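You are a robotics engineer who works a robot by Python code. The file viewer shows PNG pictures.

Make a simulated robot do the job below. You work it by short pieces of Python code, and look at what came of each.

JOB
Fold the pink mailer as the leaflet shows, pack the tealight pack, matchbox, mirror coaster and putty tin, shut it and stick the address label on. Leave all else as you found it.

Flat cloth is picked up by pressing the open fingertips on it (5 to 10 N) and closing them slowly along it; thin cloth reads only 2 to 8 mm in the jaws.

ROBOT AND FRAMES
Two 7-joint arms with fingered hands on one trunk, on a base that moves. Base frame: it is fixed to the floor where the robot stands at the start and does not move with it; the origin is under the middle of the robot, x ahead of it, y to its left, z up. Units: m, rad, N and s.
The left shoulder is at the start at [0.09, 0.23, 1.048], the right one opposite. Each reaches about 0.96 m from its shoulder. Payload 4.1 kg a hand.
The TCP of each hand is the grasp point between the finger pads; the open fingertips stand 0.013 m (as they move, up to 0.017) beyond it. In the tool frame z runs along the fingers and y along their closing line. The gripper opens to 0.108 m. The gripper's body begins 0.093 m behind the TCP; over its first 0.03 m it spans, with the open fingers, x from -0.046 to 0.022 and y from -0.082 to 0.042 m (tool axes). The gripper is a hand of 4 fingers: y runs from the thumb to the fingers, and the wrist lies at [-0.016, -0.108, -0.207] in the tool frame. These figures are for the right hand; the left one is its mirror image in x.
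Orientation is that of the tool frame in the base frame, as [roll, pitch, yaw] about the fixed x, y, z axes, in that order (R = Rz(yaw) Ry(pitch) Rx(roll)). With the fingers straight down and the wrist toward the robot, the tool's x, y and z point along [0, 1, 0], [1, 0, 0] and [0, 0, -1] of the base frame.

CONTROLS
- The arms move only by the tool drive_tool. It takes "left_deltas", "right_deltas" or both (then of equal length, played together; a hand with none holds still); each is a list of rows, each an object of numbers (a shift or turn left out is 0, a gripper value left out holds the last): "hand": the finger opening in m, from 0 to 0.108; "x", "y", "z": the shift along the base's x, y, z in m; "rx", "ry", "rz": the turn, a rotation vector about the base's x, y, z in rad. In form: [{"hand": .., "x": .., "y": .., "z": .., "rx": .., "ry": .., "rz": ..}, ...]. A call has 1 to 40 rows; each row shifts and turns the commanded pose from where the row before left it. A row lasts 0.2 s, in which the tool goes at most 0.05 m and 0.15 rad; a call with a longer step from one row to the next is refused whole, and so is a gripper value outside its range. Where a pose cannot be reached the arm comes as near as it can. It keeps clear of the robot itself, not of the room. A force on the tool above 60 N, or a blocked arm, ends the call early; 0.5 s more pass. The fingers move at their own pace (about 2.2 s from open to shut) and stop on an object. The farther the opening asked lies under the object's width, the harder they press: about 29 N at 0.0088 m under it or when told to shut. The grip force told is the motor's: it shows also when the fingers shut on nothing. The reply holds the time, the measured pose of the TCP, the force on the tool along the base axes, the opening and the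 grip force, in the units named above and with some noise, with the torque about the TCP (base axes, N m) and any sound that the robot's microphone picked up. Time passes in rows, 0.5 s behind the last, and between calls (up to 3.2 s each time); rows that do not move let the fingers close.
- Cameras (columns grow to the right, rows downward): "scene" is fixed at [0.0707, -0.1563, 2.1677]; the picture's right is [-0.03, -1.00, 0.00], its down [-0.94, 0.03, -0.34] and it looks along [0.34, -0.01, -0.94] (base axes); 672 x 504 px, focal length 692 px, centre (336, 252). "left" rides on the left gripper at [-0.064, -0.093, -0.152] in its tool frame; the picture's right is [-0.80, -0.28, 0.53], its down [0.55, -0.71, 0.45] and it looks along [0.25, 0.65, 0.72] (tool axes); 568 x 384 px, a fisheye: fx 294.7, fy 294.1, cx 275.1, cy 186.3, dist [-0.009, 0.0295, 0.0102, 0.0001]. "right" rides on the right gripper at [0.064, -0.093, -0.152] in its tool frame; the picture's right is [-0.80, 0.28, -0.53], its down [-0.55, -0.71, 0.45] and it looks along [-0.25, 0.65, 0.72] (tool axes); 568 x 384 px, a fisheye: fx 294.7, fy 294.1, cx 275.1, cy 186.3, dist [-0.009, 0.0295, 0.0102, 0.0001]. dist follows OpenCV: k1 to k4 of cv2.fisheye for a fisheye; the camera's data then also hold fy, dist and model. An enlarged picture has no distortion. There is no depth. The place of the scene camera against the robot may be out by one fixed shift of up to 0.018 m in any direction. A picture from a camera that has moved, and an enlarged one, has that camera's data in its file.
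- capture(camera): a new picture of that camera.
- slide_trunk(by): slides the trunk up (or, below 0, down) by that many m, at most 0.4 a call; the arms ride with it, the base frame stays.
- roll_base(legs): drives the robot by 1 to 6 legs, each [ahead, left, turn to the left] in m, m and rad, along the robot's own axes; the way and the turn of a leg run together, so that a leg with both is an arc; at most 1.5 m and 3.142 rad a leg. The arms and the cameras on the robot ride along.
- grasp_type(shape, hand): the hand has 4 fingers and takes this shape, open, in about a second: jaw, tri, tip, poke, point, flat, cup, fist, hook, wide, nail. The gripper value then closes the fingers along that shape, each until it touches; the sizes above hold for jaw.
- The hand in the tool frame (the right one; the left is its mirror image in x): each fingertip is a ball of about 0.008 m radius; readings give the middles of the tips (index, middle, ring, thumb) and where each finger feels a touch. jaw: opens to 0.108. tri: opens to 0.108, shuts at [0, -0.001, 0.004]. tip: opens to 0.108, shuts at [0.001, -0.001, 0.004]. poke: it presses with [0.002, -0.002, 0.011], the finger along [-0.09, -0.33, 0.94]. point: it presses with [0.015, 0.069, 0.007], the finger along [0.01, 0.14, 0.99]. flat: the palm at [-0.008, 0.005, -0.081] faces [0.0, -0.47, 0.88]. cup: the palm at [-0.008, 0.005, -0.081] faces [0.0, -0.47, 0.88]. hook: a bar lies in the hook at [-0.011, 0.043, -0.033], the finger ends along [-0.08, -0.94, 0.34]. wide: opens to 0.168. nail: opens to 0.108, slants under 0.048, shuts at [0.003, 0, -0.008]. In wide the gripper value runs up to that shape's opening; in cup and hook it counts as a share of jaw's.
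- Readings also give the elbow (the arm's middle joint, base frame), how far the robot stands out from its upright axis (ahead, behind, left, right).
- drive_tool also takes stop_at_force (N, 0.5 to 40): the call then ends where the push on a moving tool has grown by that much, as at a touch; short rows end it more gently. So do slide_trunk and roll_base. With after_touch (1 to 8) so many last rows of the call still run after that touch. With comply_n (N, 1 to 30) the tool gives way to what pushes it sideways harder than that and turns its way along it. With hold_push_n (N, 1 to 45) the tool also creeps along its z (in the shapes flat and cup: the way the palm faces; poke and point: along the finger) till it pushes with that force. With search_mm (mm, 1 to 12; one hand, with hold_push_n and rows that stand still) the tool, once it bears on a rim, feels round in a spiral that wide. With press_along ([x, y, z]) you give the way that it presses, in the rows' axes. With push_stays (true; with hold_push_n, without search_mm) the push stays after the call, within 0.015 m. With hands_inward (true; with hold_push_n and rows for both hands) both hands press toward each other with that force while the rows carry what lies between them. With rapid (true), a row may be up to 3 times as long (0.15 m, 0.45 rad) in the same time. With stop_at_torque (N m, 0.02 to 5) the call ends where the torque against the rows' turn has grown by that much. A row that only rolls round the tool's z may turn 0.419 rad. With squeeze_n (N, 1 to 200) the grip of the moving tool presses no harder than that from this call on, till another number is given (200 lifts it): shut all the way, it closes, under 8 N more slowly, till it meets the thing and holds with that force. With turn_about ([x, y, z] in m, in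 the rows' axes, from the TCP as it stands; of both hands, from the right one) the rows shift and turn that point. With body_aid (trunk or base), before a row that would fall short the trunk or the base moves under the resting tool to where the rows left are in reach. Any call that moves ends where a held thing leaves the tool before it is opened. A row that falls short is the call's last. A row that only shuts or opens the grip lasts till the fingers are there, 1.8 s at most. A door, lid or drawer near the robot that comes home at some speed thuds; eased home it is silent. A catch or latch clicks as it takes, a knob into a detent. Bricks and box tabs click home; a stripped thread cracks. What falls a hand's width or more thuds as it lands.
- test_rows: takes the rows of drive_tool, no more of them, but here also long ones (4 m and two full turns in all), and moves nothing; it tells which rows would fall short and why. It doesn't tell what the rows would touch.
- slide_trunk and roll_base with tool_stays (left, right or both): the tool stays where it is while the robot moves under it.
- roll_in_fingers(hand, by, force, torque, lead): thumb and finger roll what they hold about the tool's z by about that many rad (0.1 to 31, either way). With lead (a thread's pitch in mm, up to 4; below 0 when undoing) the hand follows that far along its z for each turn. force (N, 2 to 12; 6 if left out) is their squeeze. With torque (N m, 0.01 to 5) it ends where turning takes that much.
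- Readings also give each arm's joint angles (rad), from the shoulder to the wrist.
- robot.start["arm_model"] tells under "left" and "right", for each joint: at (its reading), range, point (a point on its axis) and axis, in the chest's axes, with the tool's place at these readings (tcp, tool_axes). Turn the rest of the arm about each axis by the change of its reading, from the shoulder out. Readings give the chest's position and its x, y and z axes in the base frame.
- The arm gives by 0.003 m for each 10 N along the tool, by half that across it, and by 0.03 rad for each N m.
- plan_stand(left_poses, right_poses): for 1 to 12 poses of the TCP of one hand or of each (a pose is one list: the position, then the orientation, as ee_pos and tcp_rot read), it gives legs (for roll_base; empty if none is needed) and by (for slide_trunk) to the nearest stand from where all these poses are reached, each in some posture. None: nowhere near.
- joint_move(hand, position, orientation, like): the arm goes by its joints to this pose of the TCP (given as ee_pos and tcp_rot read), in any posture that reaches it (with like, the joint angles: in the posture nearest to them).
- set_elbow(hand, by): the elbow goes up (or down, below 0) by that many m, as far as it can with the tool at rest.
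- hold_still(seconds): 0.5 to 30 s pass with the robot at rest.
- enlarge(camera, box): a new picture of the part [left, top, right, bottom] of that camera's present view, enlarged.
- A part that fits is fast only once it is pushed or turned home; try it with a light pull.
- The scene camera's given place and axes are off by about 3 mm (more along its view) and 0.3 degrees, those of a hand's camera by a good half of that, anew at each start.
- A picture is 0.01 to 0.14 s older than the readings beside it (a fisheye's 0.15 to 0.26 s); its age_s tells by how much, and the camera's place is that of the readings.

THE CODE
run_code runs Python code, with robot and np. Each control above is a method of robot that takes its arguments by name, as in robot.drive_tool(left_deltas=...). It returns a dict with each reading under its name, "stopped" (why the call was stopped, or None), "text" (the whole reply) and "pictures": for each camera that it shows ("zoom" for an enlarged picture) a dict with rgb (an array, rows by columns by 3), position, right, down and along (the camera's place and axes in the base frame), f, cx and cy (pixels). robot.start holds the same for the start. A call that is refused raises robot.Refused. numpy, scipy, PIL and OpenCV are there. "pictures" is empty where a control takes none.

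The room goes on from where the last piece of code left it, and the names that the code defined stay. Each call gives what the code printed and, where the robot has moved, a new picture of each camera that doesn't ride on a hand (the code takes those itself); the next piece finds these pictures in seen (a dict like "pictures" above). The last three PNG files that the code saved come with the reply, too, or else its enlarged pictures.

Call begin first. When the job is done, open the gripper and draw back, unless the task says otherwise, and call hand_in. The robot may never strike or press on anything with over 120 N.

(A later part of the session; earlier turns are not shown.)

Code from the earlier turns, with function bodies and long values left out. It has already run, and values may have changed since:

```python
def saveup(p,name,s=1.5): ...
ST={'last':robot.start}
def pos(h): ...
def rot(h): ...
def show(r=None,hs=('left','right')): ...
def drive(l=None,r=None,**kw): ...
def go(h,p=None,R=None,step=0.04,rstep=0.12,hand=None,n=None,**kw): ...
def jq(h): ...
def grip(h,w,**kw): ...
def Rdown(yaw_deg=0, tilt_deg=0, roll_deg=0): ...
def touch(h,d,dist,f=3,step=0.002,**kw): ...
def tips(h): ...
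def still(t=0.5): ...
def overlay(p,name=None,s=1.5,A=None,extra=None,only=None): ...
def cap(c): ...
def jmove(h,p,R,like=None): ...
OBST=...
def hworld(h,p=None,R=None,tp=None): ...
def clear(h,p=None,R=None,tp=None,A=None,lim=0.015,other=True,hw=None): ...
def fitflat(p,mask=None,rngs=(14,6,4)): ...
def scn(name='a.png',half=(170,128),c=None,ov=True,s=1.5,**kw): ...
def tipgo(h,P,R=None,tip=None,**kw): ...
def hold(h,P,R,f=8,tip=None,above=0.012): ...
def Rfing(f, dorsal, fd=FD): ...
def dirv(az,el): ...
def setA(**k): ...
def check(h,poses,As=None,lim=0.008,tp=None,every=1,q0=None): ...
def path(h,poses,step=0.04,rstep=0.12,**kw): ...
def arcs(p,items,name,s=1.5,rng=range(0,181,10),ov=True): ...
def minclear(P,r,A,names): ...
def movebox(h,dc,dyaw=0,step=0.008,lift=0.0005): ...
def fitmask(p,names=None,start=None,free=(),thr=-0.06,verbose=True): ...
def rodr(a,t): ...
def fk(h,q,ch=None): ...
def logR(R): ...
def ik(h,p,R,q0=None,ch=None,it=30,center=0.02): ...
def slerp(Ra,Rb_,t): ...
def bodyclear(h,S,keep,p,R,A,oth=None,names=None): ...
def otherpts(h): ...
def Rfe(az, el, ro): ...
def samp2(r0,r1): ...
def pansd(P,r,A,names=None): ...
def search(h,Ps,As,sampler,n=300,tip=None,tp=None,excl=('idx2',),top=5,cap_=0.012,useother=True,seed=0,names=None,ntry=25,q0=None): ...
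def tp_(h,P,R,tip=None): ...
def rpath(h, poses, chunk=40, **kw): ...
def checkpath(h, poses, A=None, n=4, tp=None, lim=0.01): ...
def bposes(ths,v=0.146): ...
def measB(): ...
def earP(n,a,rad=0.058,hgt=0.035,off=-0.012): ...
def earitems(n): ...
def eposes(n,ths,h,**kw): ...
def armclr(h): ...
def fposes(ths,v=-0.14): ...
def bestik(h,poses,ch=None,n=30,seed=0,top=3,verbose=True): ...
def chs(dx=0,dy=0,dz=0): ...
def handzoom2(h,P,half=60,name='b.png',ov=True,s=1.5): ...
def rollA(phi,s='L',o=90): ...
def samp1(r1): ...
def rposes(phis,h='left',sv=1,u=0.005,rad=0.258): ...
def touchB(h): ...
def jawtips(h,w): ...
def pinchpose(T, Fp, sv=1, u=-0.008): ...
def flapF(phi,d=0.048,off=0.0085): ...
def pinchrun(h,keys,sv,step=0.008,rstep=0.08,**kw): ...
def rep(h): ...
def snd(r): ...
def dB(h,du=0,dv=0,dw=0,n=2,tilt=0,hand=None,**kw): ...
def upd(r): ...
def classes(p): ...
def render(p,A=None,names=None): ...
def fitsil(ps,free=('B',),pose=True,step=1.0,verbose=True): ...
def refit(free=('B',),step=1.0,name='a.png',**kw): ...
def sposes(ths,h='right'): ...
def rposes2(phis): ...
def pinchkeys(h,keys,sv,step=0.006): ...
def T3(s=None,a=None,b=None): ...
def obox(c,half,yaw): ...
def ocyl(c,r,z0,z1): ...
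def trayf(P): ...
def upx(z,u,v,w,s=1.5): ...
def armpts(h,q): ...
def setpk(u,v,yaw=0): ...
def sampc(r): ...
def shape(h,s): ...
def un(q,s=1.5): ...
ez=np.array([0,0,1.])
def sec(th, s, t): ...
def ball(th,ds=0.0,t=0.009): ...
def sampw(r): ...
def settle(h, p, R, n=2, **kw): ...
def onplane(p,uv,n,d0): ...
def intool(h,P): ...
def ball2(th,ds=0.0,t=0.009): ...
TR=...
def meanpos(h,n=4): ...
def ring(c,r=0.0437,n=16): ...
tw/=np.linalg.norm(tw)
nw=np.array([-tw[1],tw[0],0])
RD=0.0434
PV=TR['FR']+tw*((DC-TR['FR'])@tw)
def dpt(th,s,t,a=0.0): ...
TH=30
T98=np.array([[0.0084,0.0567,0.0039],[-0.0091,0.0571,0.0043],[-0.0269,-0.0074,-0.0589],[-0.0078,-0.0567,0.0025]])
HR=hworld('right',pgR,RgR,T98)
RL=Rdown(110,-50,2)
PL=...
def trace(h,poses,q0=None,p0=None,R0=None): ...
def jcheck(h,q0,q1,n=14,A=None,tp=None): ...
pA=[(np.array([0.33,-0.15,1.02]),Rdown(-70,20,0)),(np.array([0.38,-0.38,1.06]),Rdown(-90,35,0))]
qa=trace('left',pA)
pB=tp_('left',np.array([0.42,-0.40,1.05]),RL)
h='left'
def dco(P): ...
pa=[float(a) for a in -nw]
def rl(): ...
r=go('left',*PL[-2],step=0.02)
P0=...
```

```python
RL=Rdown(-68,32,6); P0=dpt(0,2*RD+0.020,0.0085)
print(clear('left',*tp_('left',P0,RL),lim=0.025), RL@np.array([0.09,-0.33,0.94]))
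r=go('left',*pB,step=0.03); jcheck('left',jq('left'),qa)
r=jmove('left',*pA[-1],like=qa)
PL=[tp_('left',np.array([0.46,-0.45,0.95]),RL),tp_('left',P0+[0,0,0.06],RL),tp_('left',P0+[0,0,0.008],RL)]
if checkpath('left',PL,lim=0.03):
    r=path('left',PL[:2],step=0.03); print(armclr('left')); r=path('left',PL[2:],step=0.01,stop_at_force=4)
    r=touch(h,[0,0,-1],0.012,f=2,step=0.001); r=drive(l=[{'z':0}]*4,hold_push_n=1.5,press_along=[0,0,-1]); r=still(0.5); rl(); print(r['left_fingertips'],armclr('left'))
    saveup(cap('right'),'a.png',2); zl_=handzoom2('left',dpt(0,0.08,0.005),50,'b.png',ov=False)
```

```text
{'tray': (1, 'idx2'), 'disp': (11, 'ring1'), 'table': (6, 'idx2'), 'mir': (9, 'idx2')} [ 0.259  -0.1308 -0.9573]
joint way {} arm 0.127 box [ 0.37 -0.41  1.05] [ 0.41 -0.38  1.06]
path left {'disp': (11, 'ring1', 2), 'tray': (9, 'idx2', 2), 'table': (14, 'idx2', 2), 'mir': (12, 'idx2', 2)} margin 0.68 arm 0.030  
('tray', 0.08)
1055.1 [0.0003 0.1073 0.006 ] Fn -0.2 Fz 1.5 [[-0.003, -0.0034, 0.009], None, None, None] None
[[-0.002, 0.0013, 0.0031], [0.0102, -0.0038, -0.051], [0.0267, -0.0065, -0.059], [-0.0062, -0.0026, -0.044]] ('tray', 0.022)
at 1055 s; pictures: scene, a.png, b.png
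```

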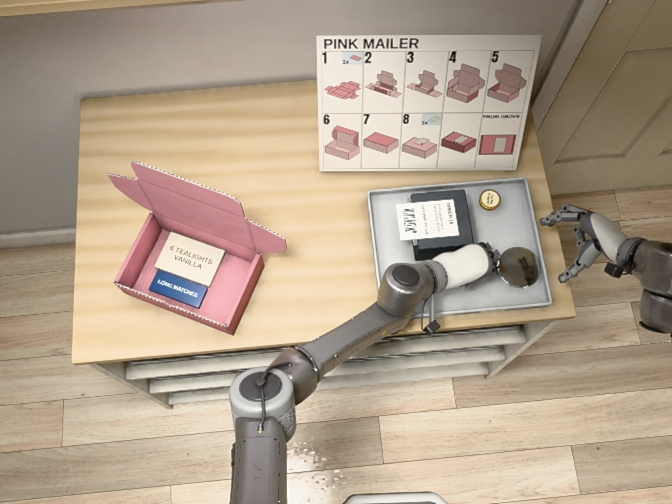

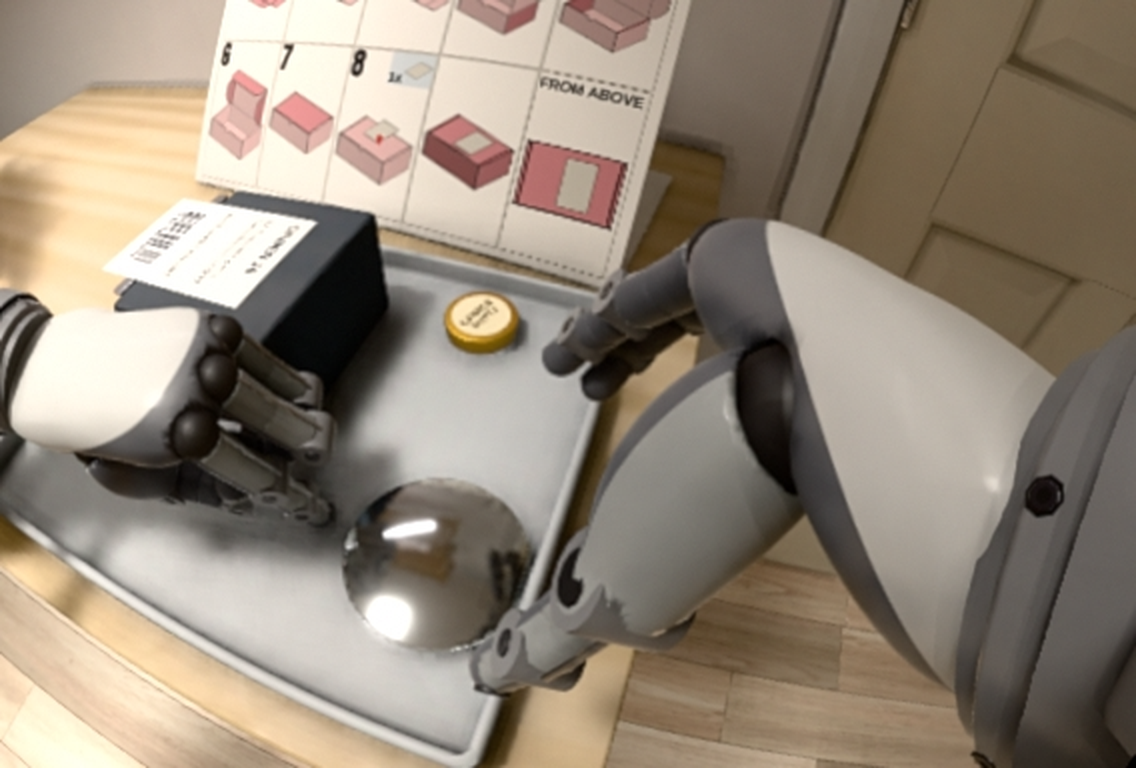

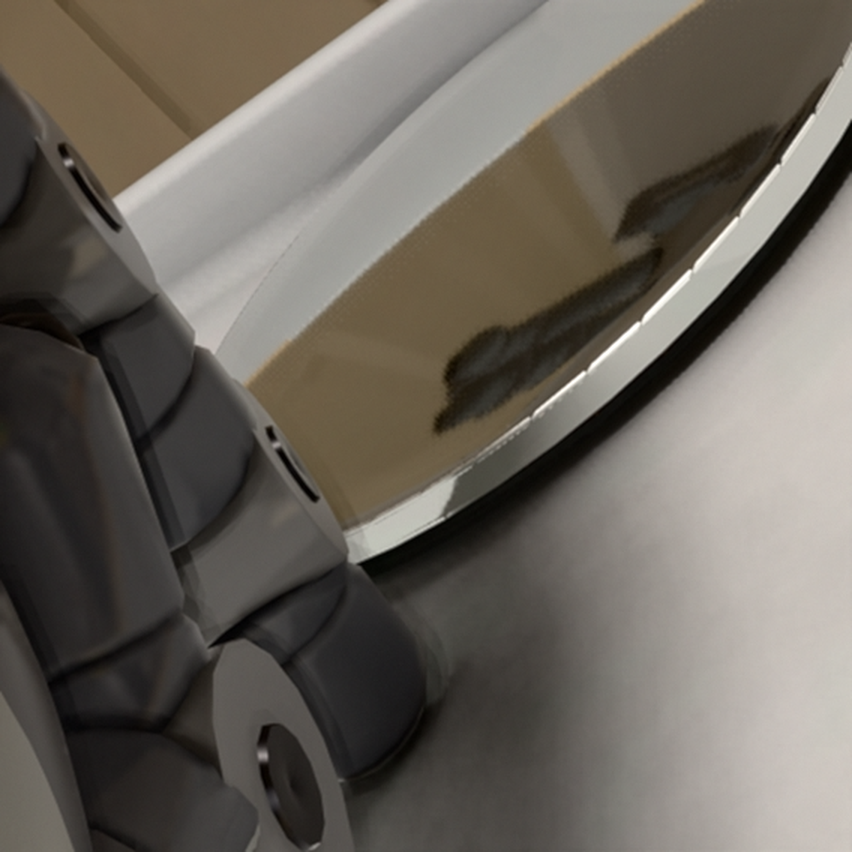

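```python
r=drive(l=[dict(z=0.0005)])
for k in range(10):
    s=0.004 if k<2 else 0.002
    r=drive(l=[dict(x=-nw[0]*s/2,y=-nw[1]*s/2)]*2); r=still(0.5); F=np.array(r['left_mean force']); rl()
    if F@nw>2.2: break
zl_=handzoom2('left',dpt(0,0.08,0.005),50,'a.png',ov=False)
r=drive(l=[{'z':0.0}]+[{'z':0.0025}]*4,hold_push_n=2.5,press_along=pa); rl(); r=still(0.5); rl()
zl_=handzoom2('left',dpt(0,0.08,0.005),50,'b.png',ov=False)
```

```text
1056.8 [0.0023 0.1031 0.0072] Fn 0.1 Fz 0.9 [[-0.0033, -0.0043, 0.0085], None, None, None] None
1058.2 [0.0002 0.0995 0.0065] Fn -0.8 Fz 2.1 [[-0.0062, -0.0017, 0.0104], None, None, None] None
1059.6 [0.0001 0.099  0.0065] Fn 1.3 Fz 2.5 [[-0.0039, -0.0082, 0.0067], None, None, None] None
1061.0 [0.0005 0.0957 0.0057] Fn 1.4 Fz 0.9 [[-0.0034, 0.002, 0.0103], None, None, None] None
1062.0 [0.0014 0.0963 0.0068] Fn 3.4 Fz 1.4 [[-0.005, 0.0059, 0.0076], None, None, None] None
1063.5 [0.0005 0.0959 0.0153] Fn 2.0 Fz -0.6 [[-0.0056, 0.0055, 0.0101], None, None, None] None
1064.0 [0.0006 0.0963 0.0153] Fn 2.7 Fz -0.3 [[-0.0053, 0.0059, 0.0106], None, None, None] None
at 1064 s; pictures: scene, a.png, b.png
```

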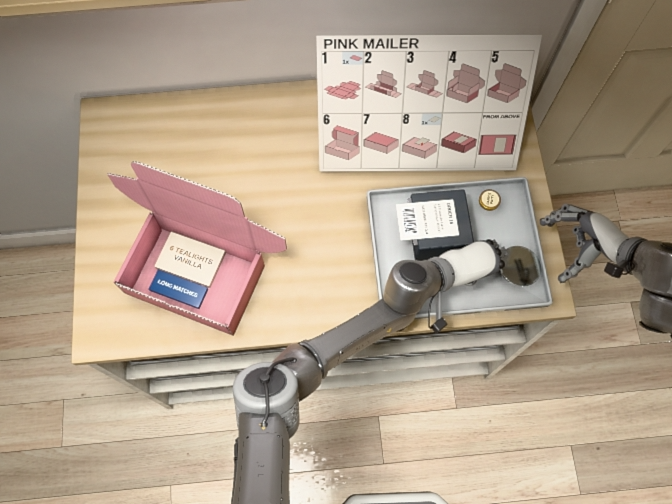

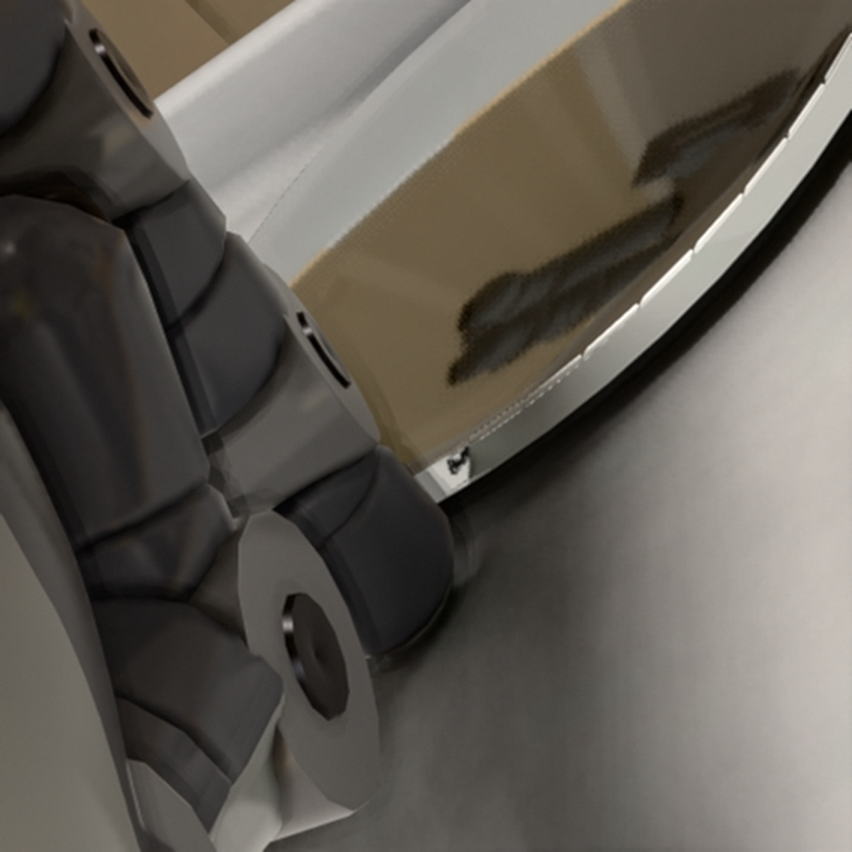

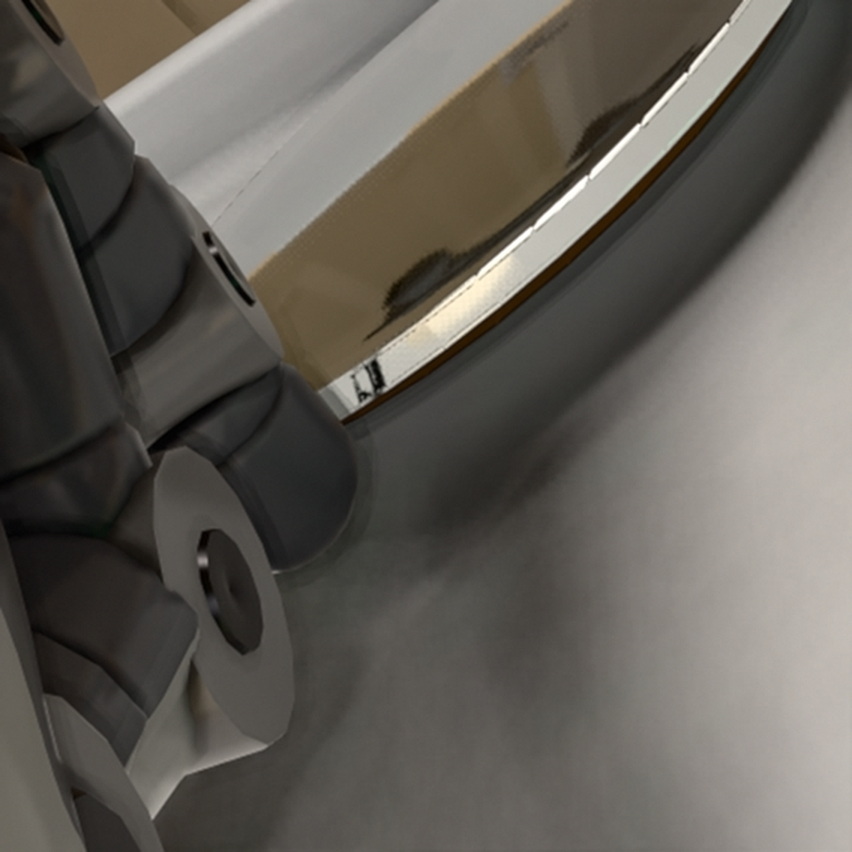

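```python
bx=None
z1=handzoom2('left',dpt(6,0.085,0.003),30,'a.png',ov=False)
for k in range(5): r=still(2); rl()
z2=handzoom2('left',dpt(6,0.085,0.003),30,'b.png',ov=False)
zr=handzoom2('right',dpt(6,0.075,0.005),50,'c.png',ov=False)
```

```text
1066.0 [0.0008 0.0949 0.0163] Fn 2.4 Fz -0.2 None None
1068.2 [0.001  0.0948 0.0162] Fn -0.0 Fz -0.1 None None
1070.2 [0.001  0.0948 0.0162] Fn 0.2 Fz 0.0 None None
1072.2 [0.001  0.0948 0.0162] Fn 0.1 Fz 0.2 None None
1074.2 [0.001  0.0948 0.0162] Fn -0.1 Fz 0.1 None None
at 1074 s; pictures: scene, a.png, b.png, c.png
```

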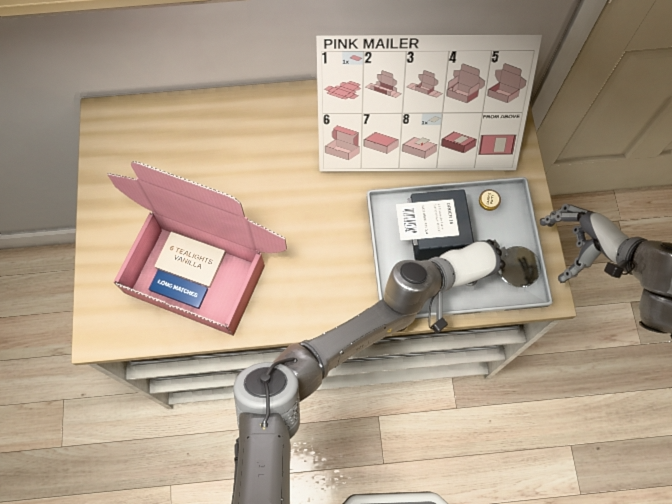

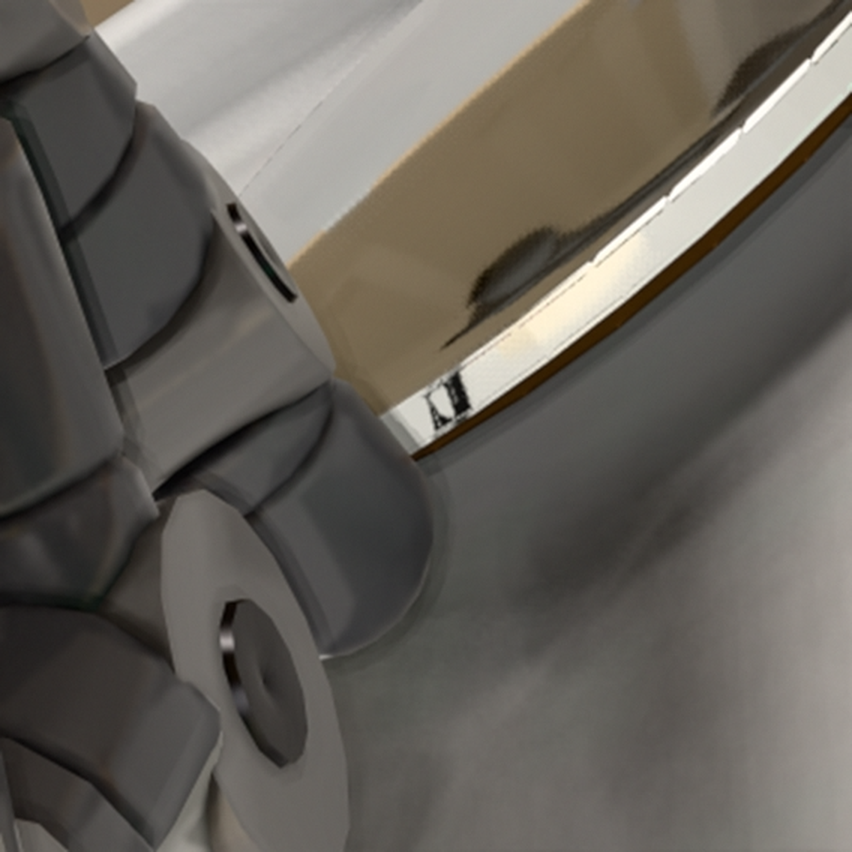

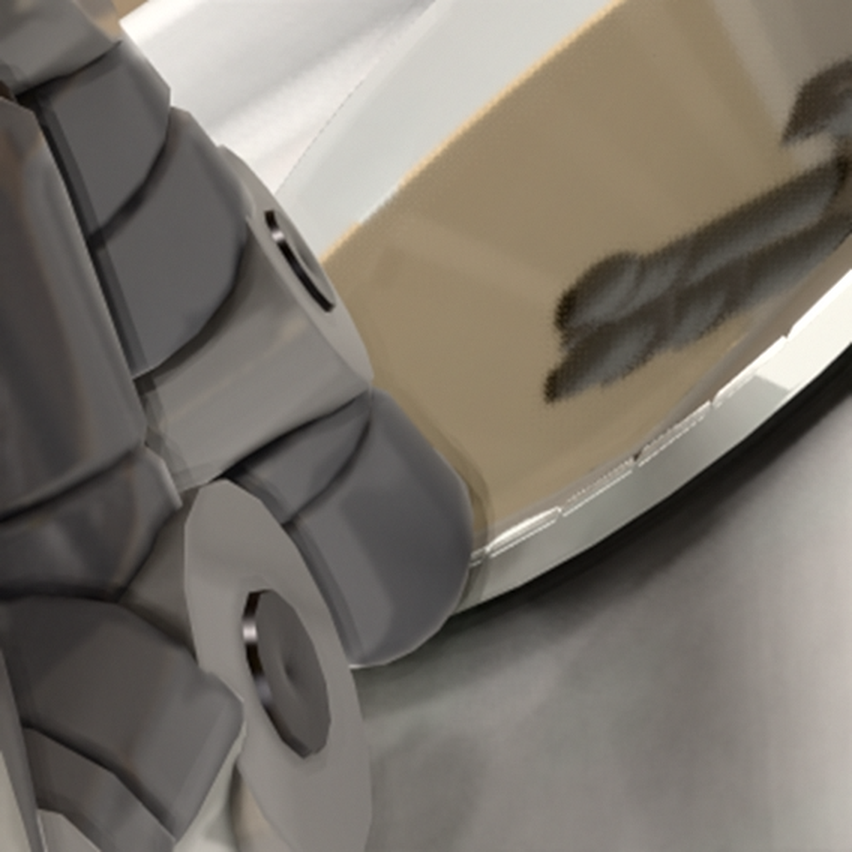

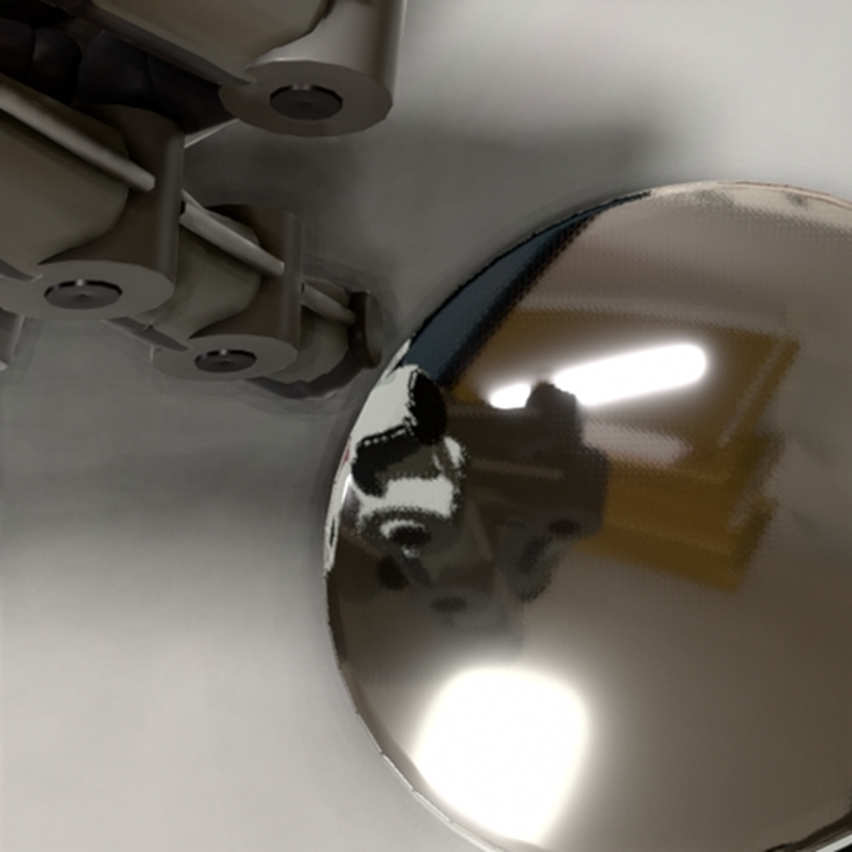

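```python
r=drive(l=[dict(x=nw[0]*0.005,y=nw[1]*0.005,z=0.002)]*3)
zr=handzoom2('right',dpt(0,0.043,0.005),75,'a.png',ov=False); overlay(zr,'a.png',1.5,extra=ring(dpt(0,RD,0.005),RD,24),only=['base'])
zs=scn('b.png',half=(42,32),c=dpt(0,0.043,0.005),ov=False); overlay(zs,'b.png',1.5,extra=np.r_[ring(dpt(0,RD,0.005),RD,24),[TR['FR'],TR['FR']+tw*0.1]],only=['base'])
TH=23
RgR=Rdown(4,0,TH); pgR=dpt(TH,RD,0.0025)-RgR@[-0.003,0,-0.0025]; HR=hworld('right',pgR,RgR,T98)
print(clear('right',pgR,RgR,T98,lim=0.02,other=False),dco(T98[1]@RgR.T+pgR),dco(T98[3]@RgR.T+pgR))
for hd,tl,ro in [(-68,20,6),(-75,20,6),(-75,20,3)]:
    R=Rdown(hd,tl,ro); P0=dpt(0,2*RD+0.018,0.0065); P1=dpt(TH,2*RD,0)+nw*0.008+ez*0.0065
    P_,r_,nm=hworld('left',*tp_('left',P1,R)); D=np.linalg.norm(P_[:,None]-HR[0],axis=2)-r_[:,None]-HR[1]
    print(hd,tl,ro,clear('left',*tp_('left',P0,R),lim=0.025,other=False),round(D.min(),3))
```

```text
{'tray': (3, 'mid2'), 'table': (8, 'mid2'), 'mir': (7, 'mid2')} [0.0571 0.038  0.0106] [-0.0567  0.0384  0.0128]
-68 20 6 {'tray': (-2, 'idx2'), 'disp': (13, 'ring2'), 'table': (3, 'idx2'), 'mir': (7, 'idx2')} 0.037
-75 20 6 {'tray': (-2, 'idx2'), 'disp': (10, 'ring2'), 'table': (3, 'idx2'), 'mir': (7, 'idx2')} 0.036
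-75 20 3 {'tray': (-2, 'idx2'), 'disp': (7, 'ring2'), 'table': (3, 'idx2'), 'mir': (7, 'idx2')} 0.036
at 1075 s; pictures: scene, a.png, b.png
```

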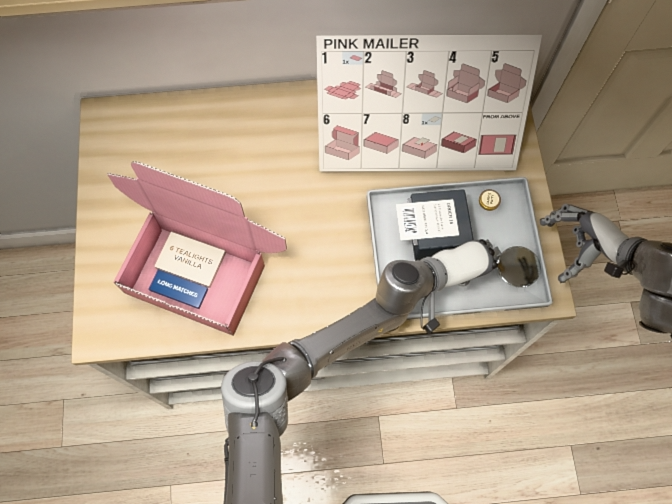

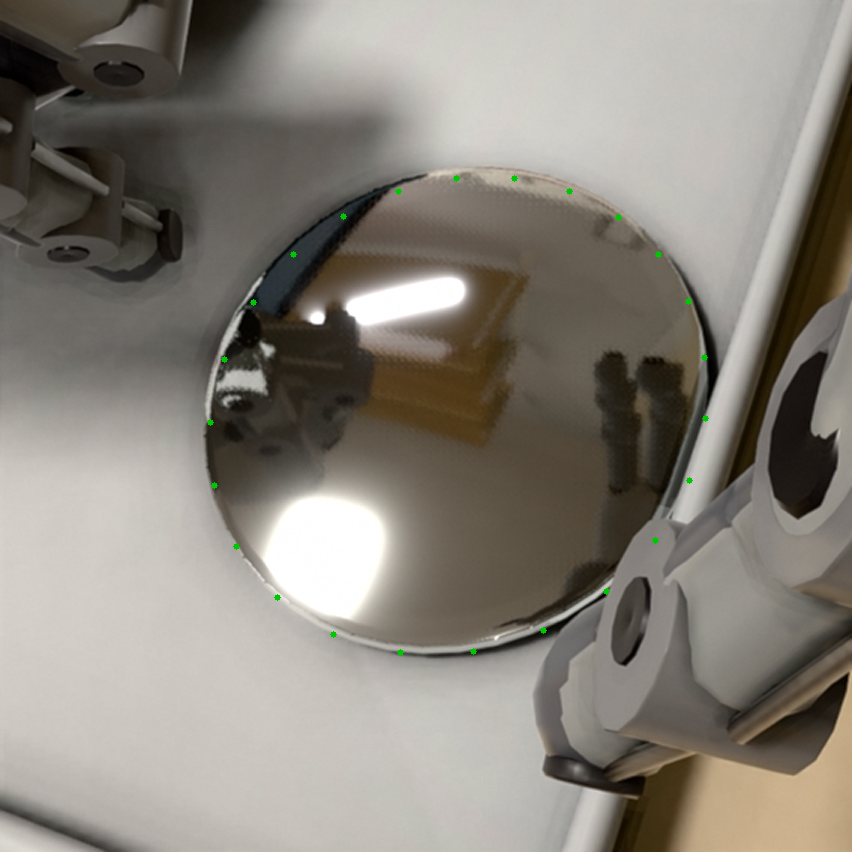

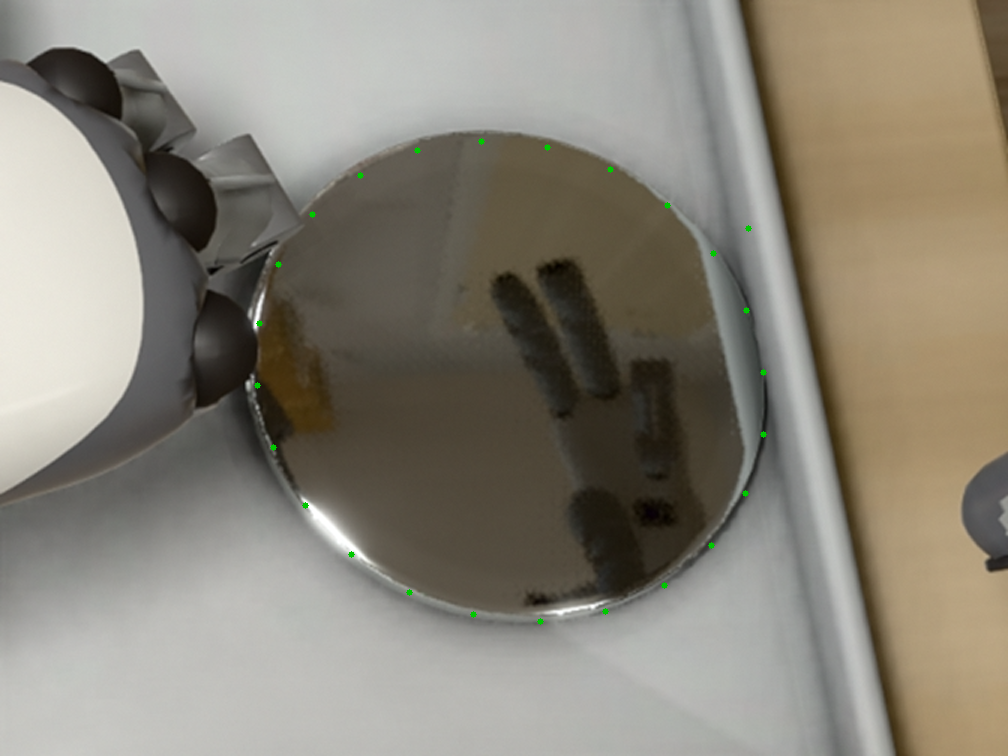

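```python
PV=PV+tw*0.0017+nw*0.0008; OBST['mir']=ocyl(dpt(0,RD,0),RD,0.826,0.831)
RL=Rdown(-70,19,7); tl_=np.array([-0.0033,0,0.0031])
def seat():
    P0=dpt(0,2*RD+0.015,0.0065,a=0.001)
    r=go('left',P0+[0,0,0.012]-RL@tl_,RL,step=0.01); r=settle('left',P0+[0,0,0.004]-RL@tl_,RL,step=0.004)
    r=touch('left',[0,0,-1],0.008,f=1.5,step=0.001); r=drive(l=[{'z':0}]*3,hold_push_n=1.5,press_along=[0,0,-1]); r=still(0.5); rl()
    for k in range(10):
        s=0.004 if k<1 else 0.0015
        r=drive(l=[dict(x=-nw[0]*s/2,y=-nw[1]*s/2)]*2); r=still(0.5); F=np.array(r['left_mean force']); rl()
        if F@nw>2.6: break
seat()
r=drive(l=[{'z':0.0025}]*4,hold_push_n=3,press_along=pa,push_stays=True); rl()
for k in range(8):
    r=still(1.0); rl()
    if np.array(r['left_mean force'])@nw<0.8: break
z2=handzoom2('left',dpt(6,0.085,0.003),30,'b.png',ov=False)
r=drive(l=[{'z':-0.0025}]*4); rl()
```

```text
1083.1 [0.002  0.102  0.0065] Fn 0.1 Fz 2.6 [[-0.0058, 0.0045, 0.0114], None, None, None] None
1084.2 [0.0018 0.0988 0.0071] Fn 1.4 Fz 3.9 [[-0.005, 0.0043, 0.0121], None, None, None] None
1085.3 [0.0007 0.0979 0.0077] Fn 0.9 Fz 2.2 [[-0.0056, 0.0054, 0.0119], None, None, None] None
1086.6 [0.0032 0.0941 0.0066] Fn -0.3 Fz 2.8 [[-0.0063, 0.0032, 0.0104], None, None, None] None
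1088.0 [-0.0002  0.0958  0.0071] Fn 1.5 Fz 4.8 [[-0.0052, 0.0031, 0.0107], None, None, None] None
1089.4 [0.0002 0.0954 0.0072] Fn 4.5 Fz 3.5 [[-0.006, 0.0052, 0.0086], None, None, None] None
1090.7 [0.0024 0.0928 0.0162] Fn -0.3 Fz -0.7 None None
1091.7 [-0.0003  0.0912  0.0164] Fn -0.0 Fz -0.2 None None
1093.0 [0.0002 0.0896 0.0135] Fn 3.0 Fz 15.3 [[-0.0052, 0.0035, 0.0109], None, None, None] None
at 1093 s; pictures: scene, b.png
```

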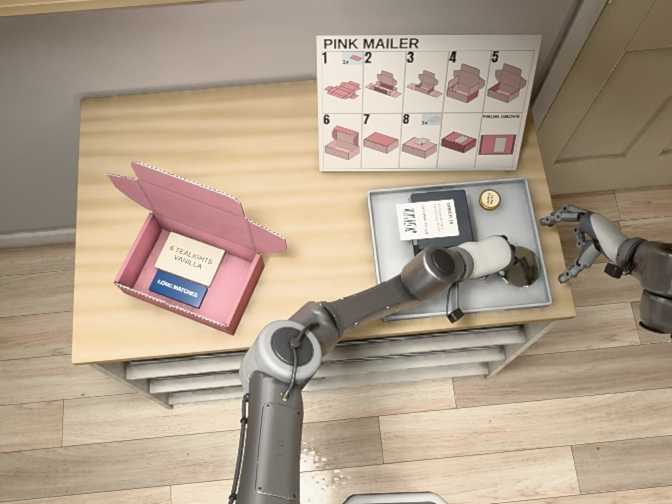

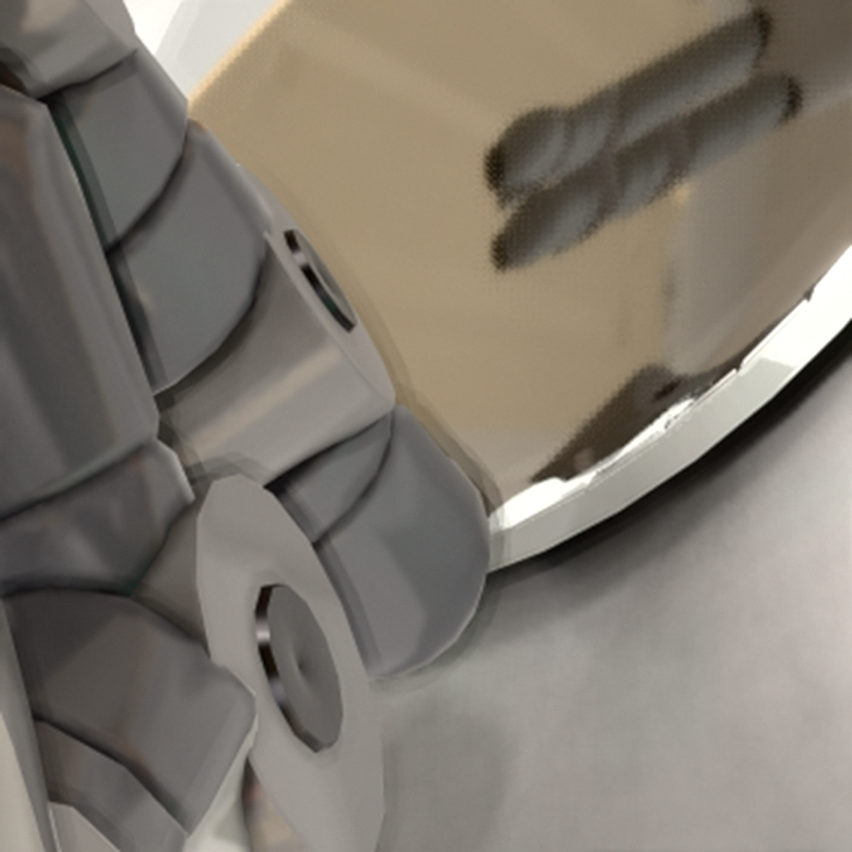

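```python
print([l for l in ST['last']['text'].split('\n') if any(k in l.lower() for k in ['sound','heard','crack','thud'])])
r=drive(l=[{'z':0.004}]*2); r=still(0.5); rl()
def slide(tl,n=5,f=4):
    R=Rdown(-70,tl,7); P=dpt(0,2*RD-0.008,0.005+0.0075)
    r=go('left',P+[0,0,0.008]-R@tl_,R,step=0.01); r=touch('left',[0,0,-1],0.014,f=2,step=0.001); r=drive(l=[{'z':0}]*4,hold_push_n=f,press_along=[0,0,-1]); r=still(0.5); rl()
    for k in range(n):
        r=drive(l=[dict(x=-nw[0]*0.0015,y=-nw[1]*0.0015)]*3,hold_push_n=f,press_along=[0,0,-1]); r=still(0.5); rl()
    r=drive(l=[{'z':0.004}]*2)
slide(38,n=4); print(armclr('left')); slide(10,n=4)
```

```text
[]
1094.1 [0.     0.0895 0.0149] Fn 0.1 Fz 1.3 [[-0.0049, 0.0061, 0.0132], None, None, None] None
1099.8 [-0.0004  0.0783  0.013 ] Fn -1.1 Fz 6.6 [[-0.0039, -0.0072, 0.0071], None, None, None] None
1101.4 [0.0005 0.0759 0.0152] Fn 0.6 Fz 3.6 [[-0.0042, -0.0051, 0.008], None, None, None] None
1103.0 [-0.      0.0697  0.0144] Fn 0.5 Fz 2.9 [[-0.0051, -0.0058, 0.0077], None, None, None] None
1104.6 [0.001  0.0676 0.0146] Fn 1.4 Fz 3.9 [[-0.0033, -0.0081, 0.0058], None, None, None] None
1106.2 [-0.0004  0.0616  0.0116] Fn 0.2 Fz 0.6 [[-0.0022, -0.0009, 0.0107], None, None, None] None
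('tray', 0.018)
1113.0 [-0.0001  0.0772  0.0154] Fn 0.9 Fz 4.6 [[-0.0053, 0.0035, 0.0116], None, None, None] None
1114.6 [0.0009 0.074  0.0151] Fn 0.6 Fz 3.1 [[-0.0045, 0.0035, 0.0113], None, None, None] None
1116.2 [0.     0.0678 0.0159] Fn -0.4 Fz 3.5 [[-0.0044, 0.0051, 0.0123], None, None, None] None
1117.5 [0.0013 0.0662 0.0147] Fn 0.6 Fz 3.1 [[-0.0058, 0.0018, 0.0118], None, None, None] None
1119.1 [0.0006 0.0598 0.0141] Fn -1.2 Fz 4.6 [[-0.0064, 0.0003, 0.0111], None, None, None] None
at 1120 s; pictures: scene
```

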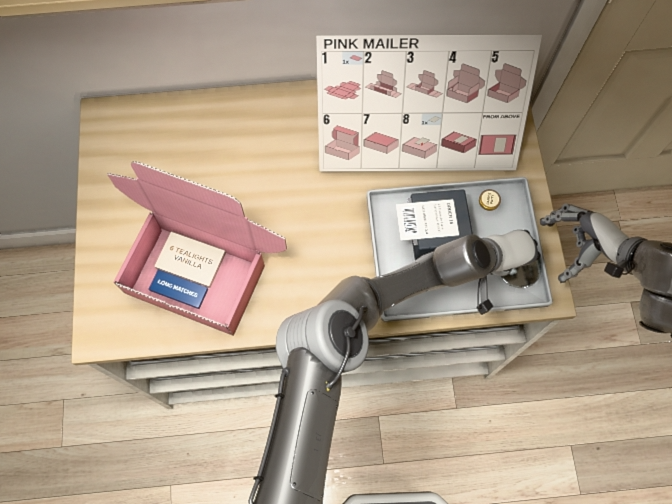

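```python
r=go('left',pos('left')+[-0.01,0.02,0.05],step=0.02)
tf=(TR['FL']-TR['FR']); tf/=np.linalg.norm(tf); nf=np.array([tf[1],-tf[0],0])   # along the front wall (to the left), and inward
PF=TR['FR']+tf*0.083+nf*0.0008; PF[2]=0.826; print(PF,nf)
def fpt(th,s,t,a=0.0):
    th=np.radians(th); return PF+nf*(0.006*np.sin(th)+s*np.cos(th)-t*np.sin(th))+ez*(s*np.sin(th)+t*np.cos(th))+tf*a
def fco(P): d=np.array(P)-PF; return np.round([d@tf,d@nf,d[2]],4)
yawf=np.degrees(np.arctan2(nf[1],nf[0])); TH=26
T98L=T98*[-1,1,1]; PK=np.array([[0.003,0,0.0035],[-0.0102,-0.0038,-0.0512],[-0.0266,-0.0076,-0.0599],[0.0059,-0.002,-0.044]])
RgL=Rdown(yawf-90,0,TH); print(RgL[:,2],RgL[:,0]); pgL=fpt(TH,RD,0.003)-RgL@[0.003,0,-0.0025]
mir_=OBST.pop('mir')
print(clear('left',pgL,RgL,T98L,lim=0.025,other=False)); oL=bestik('left',[(pgL-RgL[:,2]*0.08,RgL),(pgL,RgL)],n=12,top=2)
HL=hworld('left',pgL,RgL,T98L); AL=armpts('left',oL[0][4]); HLa=(np.vstack([HL[0],AL[0]]),np.r_[HL[1],AL[1]]); print('   arm',min((round(float((f(AL[0])-AL[1]).min()),3),k) for k,f in OBST.items()))
for tl0,tl1,hd in [(25,-35,yawf),(25,-40,yawf),(25,-40,yawf+15)]:
    R0=Rdown(hd,tl0,0); R1=Rdown(hd,tl1,0); a0=tp_('right',fpt(0,2*RD+0.007,0.0065),R0,PK[0]); a1=tp_('right',fpt(TH,2*RD+0.005,-0.004),R1,PK[0])
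    o=bestik('right',[a0,(0.5*(a0[0]+a1[0]),slerp(R0,R1,0.5)),a1],n=10,top=1)
    P_,r_,nm=hworld('right',*a1,PK); Pa,ra=armpts('right',o[0][4]); P_=np.vstack([P_,Pa]); r_=np.r_[r_,ra]; D=np.linalg.norm(P_[:,None]-HLa[0],axis=2)-r_[:,None]-HLa[1]
    print(tl0,tl1,clear('right',*a0,PK,lim=0.025,other=False),clear('right',*a1,PK,lim=0.025,other=False),round(D.min(),3))
OBST['mir']=mir_
```

```text
[ 0.4268 -0.501   0.826 ] [0.998  0.0632 0.    ]
[ 0.4375  0.0277 -0.8988] [0.897  0.0568 0.4384]
{'tray': (3, 'idx2'), 'table': (8, 'idx2')}
  mg 0.62 arm 0.140 [ 1.38  0.3  -1.7   1.61  0.58 -0.65  0.48] [ 1.26  0.21 -1.7   1.36  0.59 -0.52  0.34]
  mg 0.28 arm 0.140 [ 1.97  0.04 -2.19  1.34 -2.48  0.17 -2.  ] [ 1.79 -0.05 -2.28  1.06 -2.36  0.05 -2.18]
   arm (0.137, 'tray')
  mg 0.78 arm 0.102 [ 0.64  0.81 -1.25  1.64 -0.32 -0.87  1.68] [ 1.22  0.67 -1.42  1.25  1.43 -1.23  0.78]
25 -35 {'tray': (-2, 'idx2'), 'table': (4, 'idx2')} {} 0.028
  mg 0.71 arm 0.102 [ 0.64  0.81 -1.25  1.64 -0.32 -0.87  1.68] [ 1.24  0.61 -1.43  1.11  1.52 -1.3   0.68]
25 -40 {'tray': (-2, 'idx2'), 'table': (4, 'idx2')} {} 0.033
  mg 0.84 arm 0.097 [ 0.6   0.86 -1.17  1.59 -0.32 -0.51  1.53] [ 1.37  0.58 -1.68  1.08  1.72 -1.17  0.42]
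25 -40 {'tray': (-2, 'idx2'), 'table': (4, 'idx2')} {'disp': (19, 'palm')} 0.033
at 1122 s; pictures: scene
```

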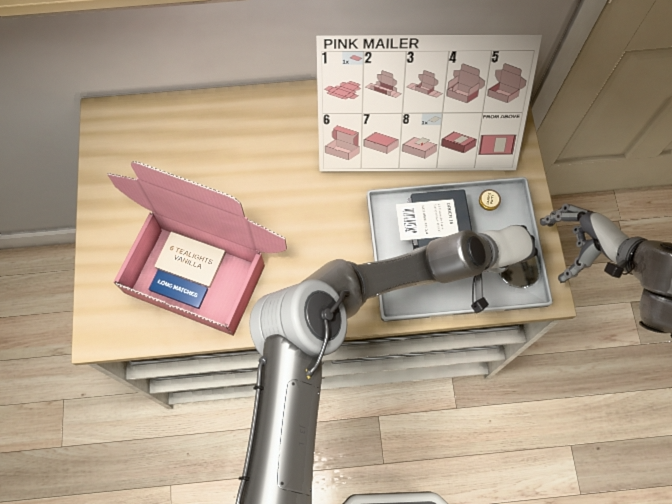

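```python
pwL=pgL+[-0.02,0.19,0.08]
PL=[(np.array([0.46,-0.44,0.94]),Rdown(-80,5,15)),(pwL,RgL)]
if checkpath('left',PL,lim=0.03):
    r=path('left',PL,step=0.03); shape('left','tri'); grip('left',0.097,squeeze_n=200)
    h='right'; DC=dpt(0,RD,0); Rg=Rdown(4,0.5,0); pg=DC+Rg@[0.003,0,0]; pg[2]=0.826+0.018
    OBST.pop('mir'); 
    if checkpath(h,[(pg+[0,0,0.06],Rg),(pg,Rg)],lim=0.02):
        r=go(h,pg+[0,0,0.06],Rg,step=0.03); r=go(h,pg+[0,0,0.015],Rg,step=0.015); overlay(cap(h),'a.png',2,extra=ring(DC+[0,0,0.006]),only=['base'])
```

```text
path left {} margin 0.42 arm 0.147  
path right {'tray': (5, 'idx2', 1), 'table': (11, 'idx2', 1)} margin 0.66 arm 0.146
at 1130 s; pictures: scene, a.png
```

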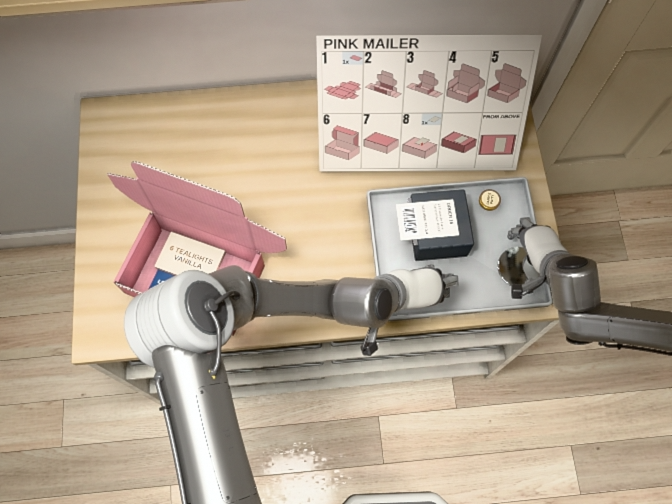

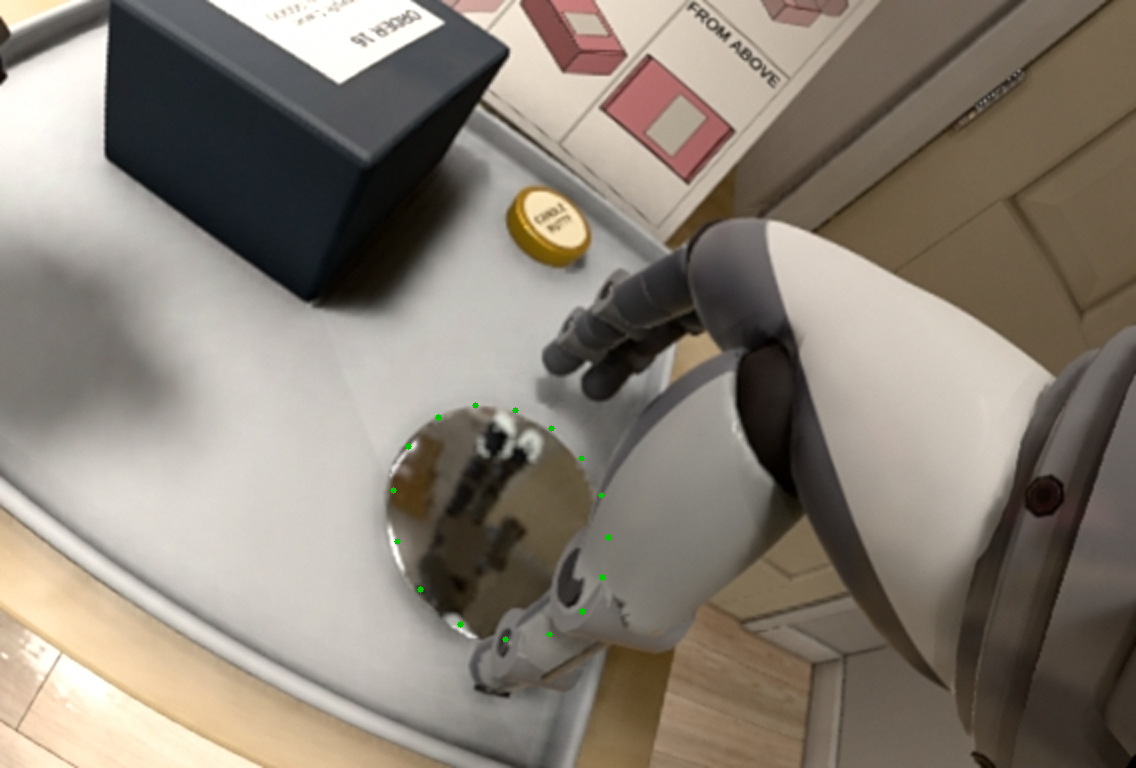

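```python
pg=pg+[-0.003,0,0]; r=settle(h,pg,Rg,step=0.006); r=touch(h,[0,0,-1],0.010,f=2,step=0.001)
r=drive(r=[{'hand':0.084}]+[{'x':0}]*3,hold_push_n=1.5,press_along=[0,0,-1]); show(r,[h])
DT=fpt(0,RD+0.027,0); c0=pos(h)+rot(h)@[-0.003,0,0]; d=DT-c0; d[2]=0; print(d)
r=drive(r=[dict(x=d[0]/10,y=d[1]/10)]*10,hold_push_n=1.0,press_along=[0,0,-1]); show(r,[h])
grip(h,0.093); r=drive(r=[{'z':0.01}]*2+[{'z':0.03}]*2)
zs=scn('b.png',half=(42,32),c=DT,ov=False); overlay(zs,'b.png',1.5,extra=ring(DT+[0,0,0.006],RD,24),only=['base'])
overlay(cap(h),'a.png',2,extra=np.r_[ring(DT+[0,0,0.006]),[PF,PF+tf*0.06]],only=['base'])
shape(h,'poke'); print(ST['last']['right_fingertips'])
```

```text
t 1136.8 stopped: None
  right p [0.5064, -0.5316, 0.8384] rpy [3.132, 0.002, 1.64] F [-0.5, 0.6, 0.9] w 0.085 gf 2.2
  > right_touch: [-, [-0.0089, 0.0455, 0.0064], -, [-0.0051, -0.0424, 0.0055]]
[-0.0095  0.038   0.    ]
t 1139.3 stopped: None
  right p [0.4957, -0.4936, 0.8397] rpy [3.129, 0.002, 1.639] F [-0.1, -0.8, 1.0] w 0.082 gf 1.6
  > right_touch: [-, [-0.0108, 0.0449, 0.0075], -, [-0.0053, -0.0416, 0.0069]]
[[0.0026, 0.0005, 0.0025], [-0.0087, -0.0037, -0.0505], [-0.0274, -0.0079, -0.0604], [0.0058, -0.0037, -0.0441]]
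at 1145 s; pictures: scene, b.png, a.png
```

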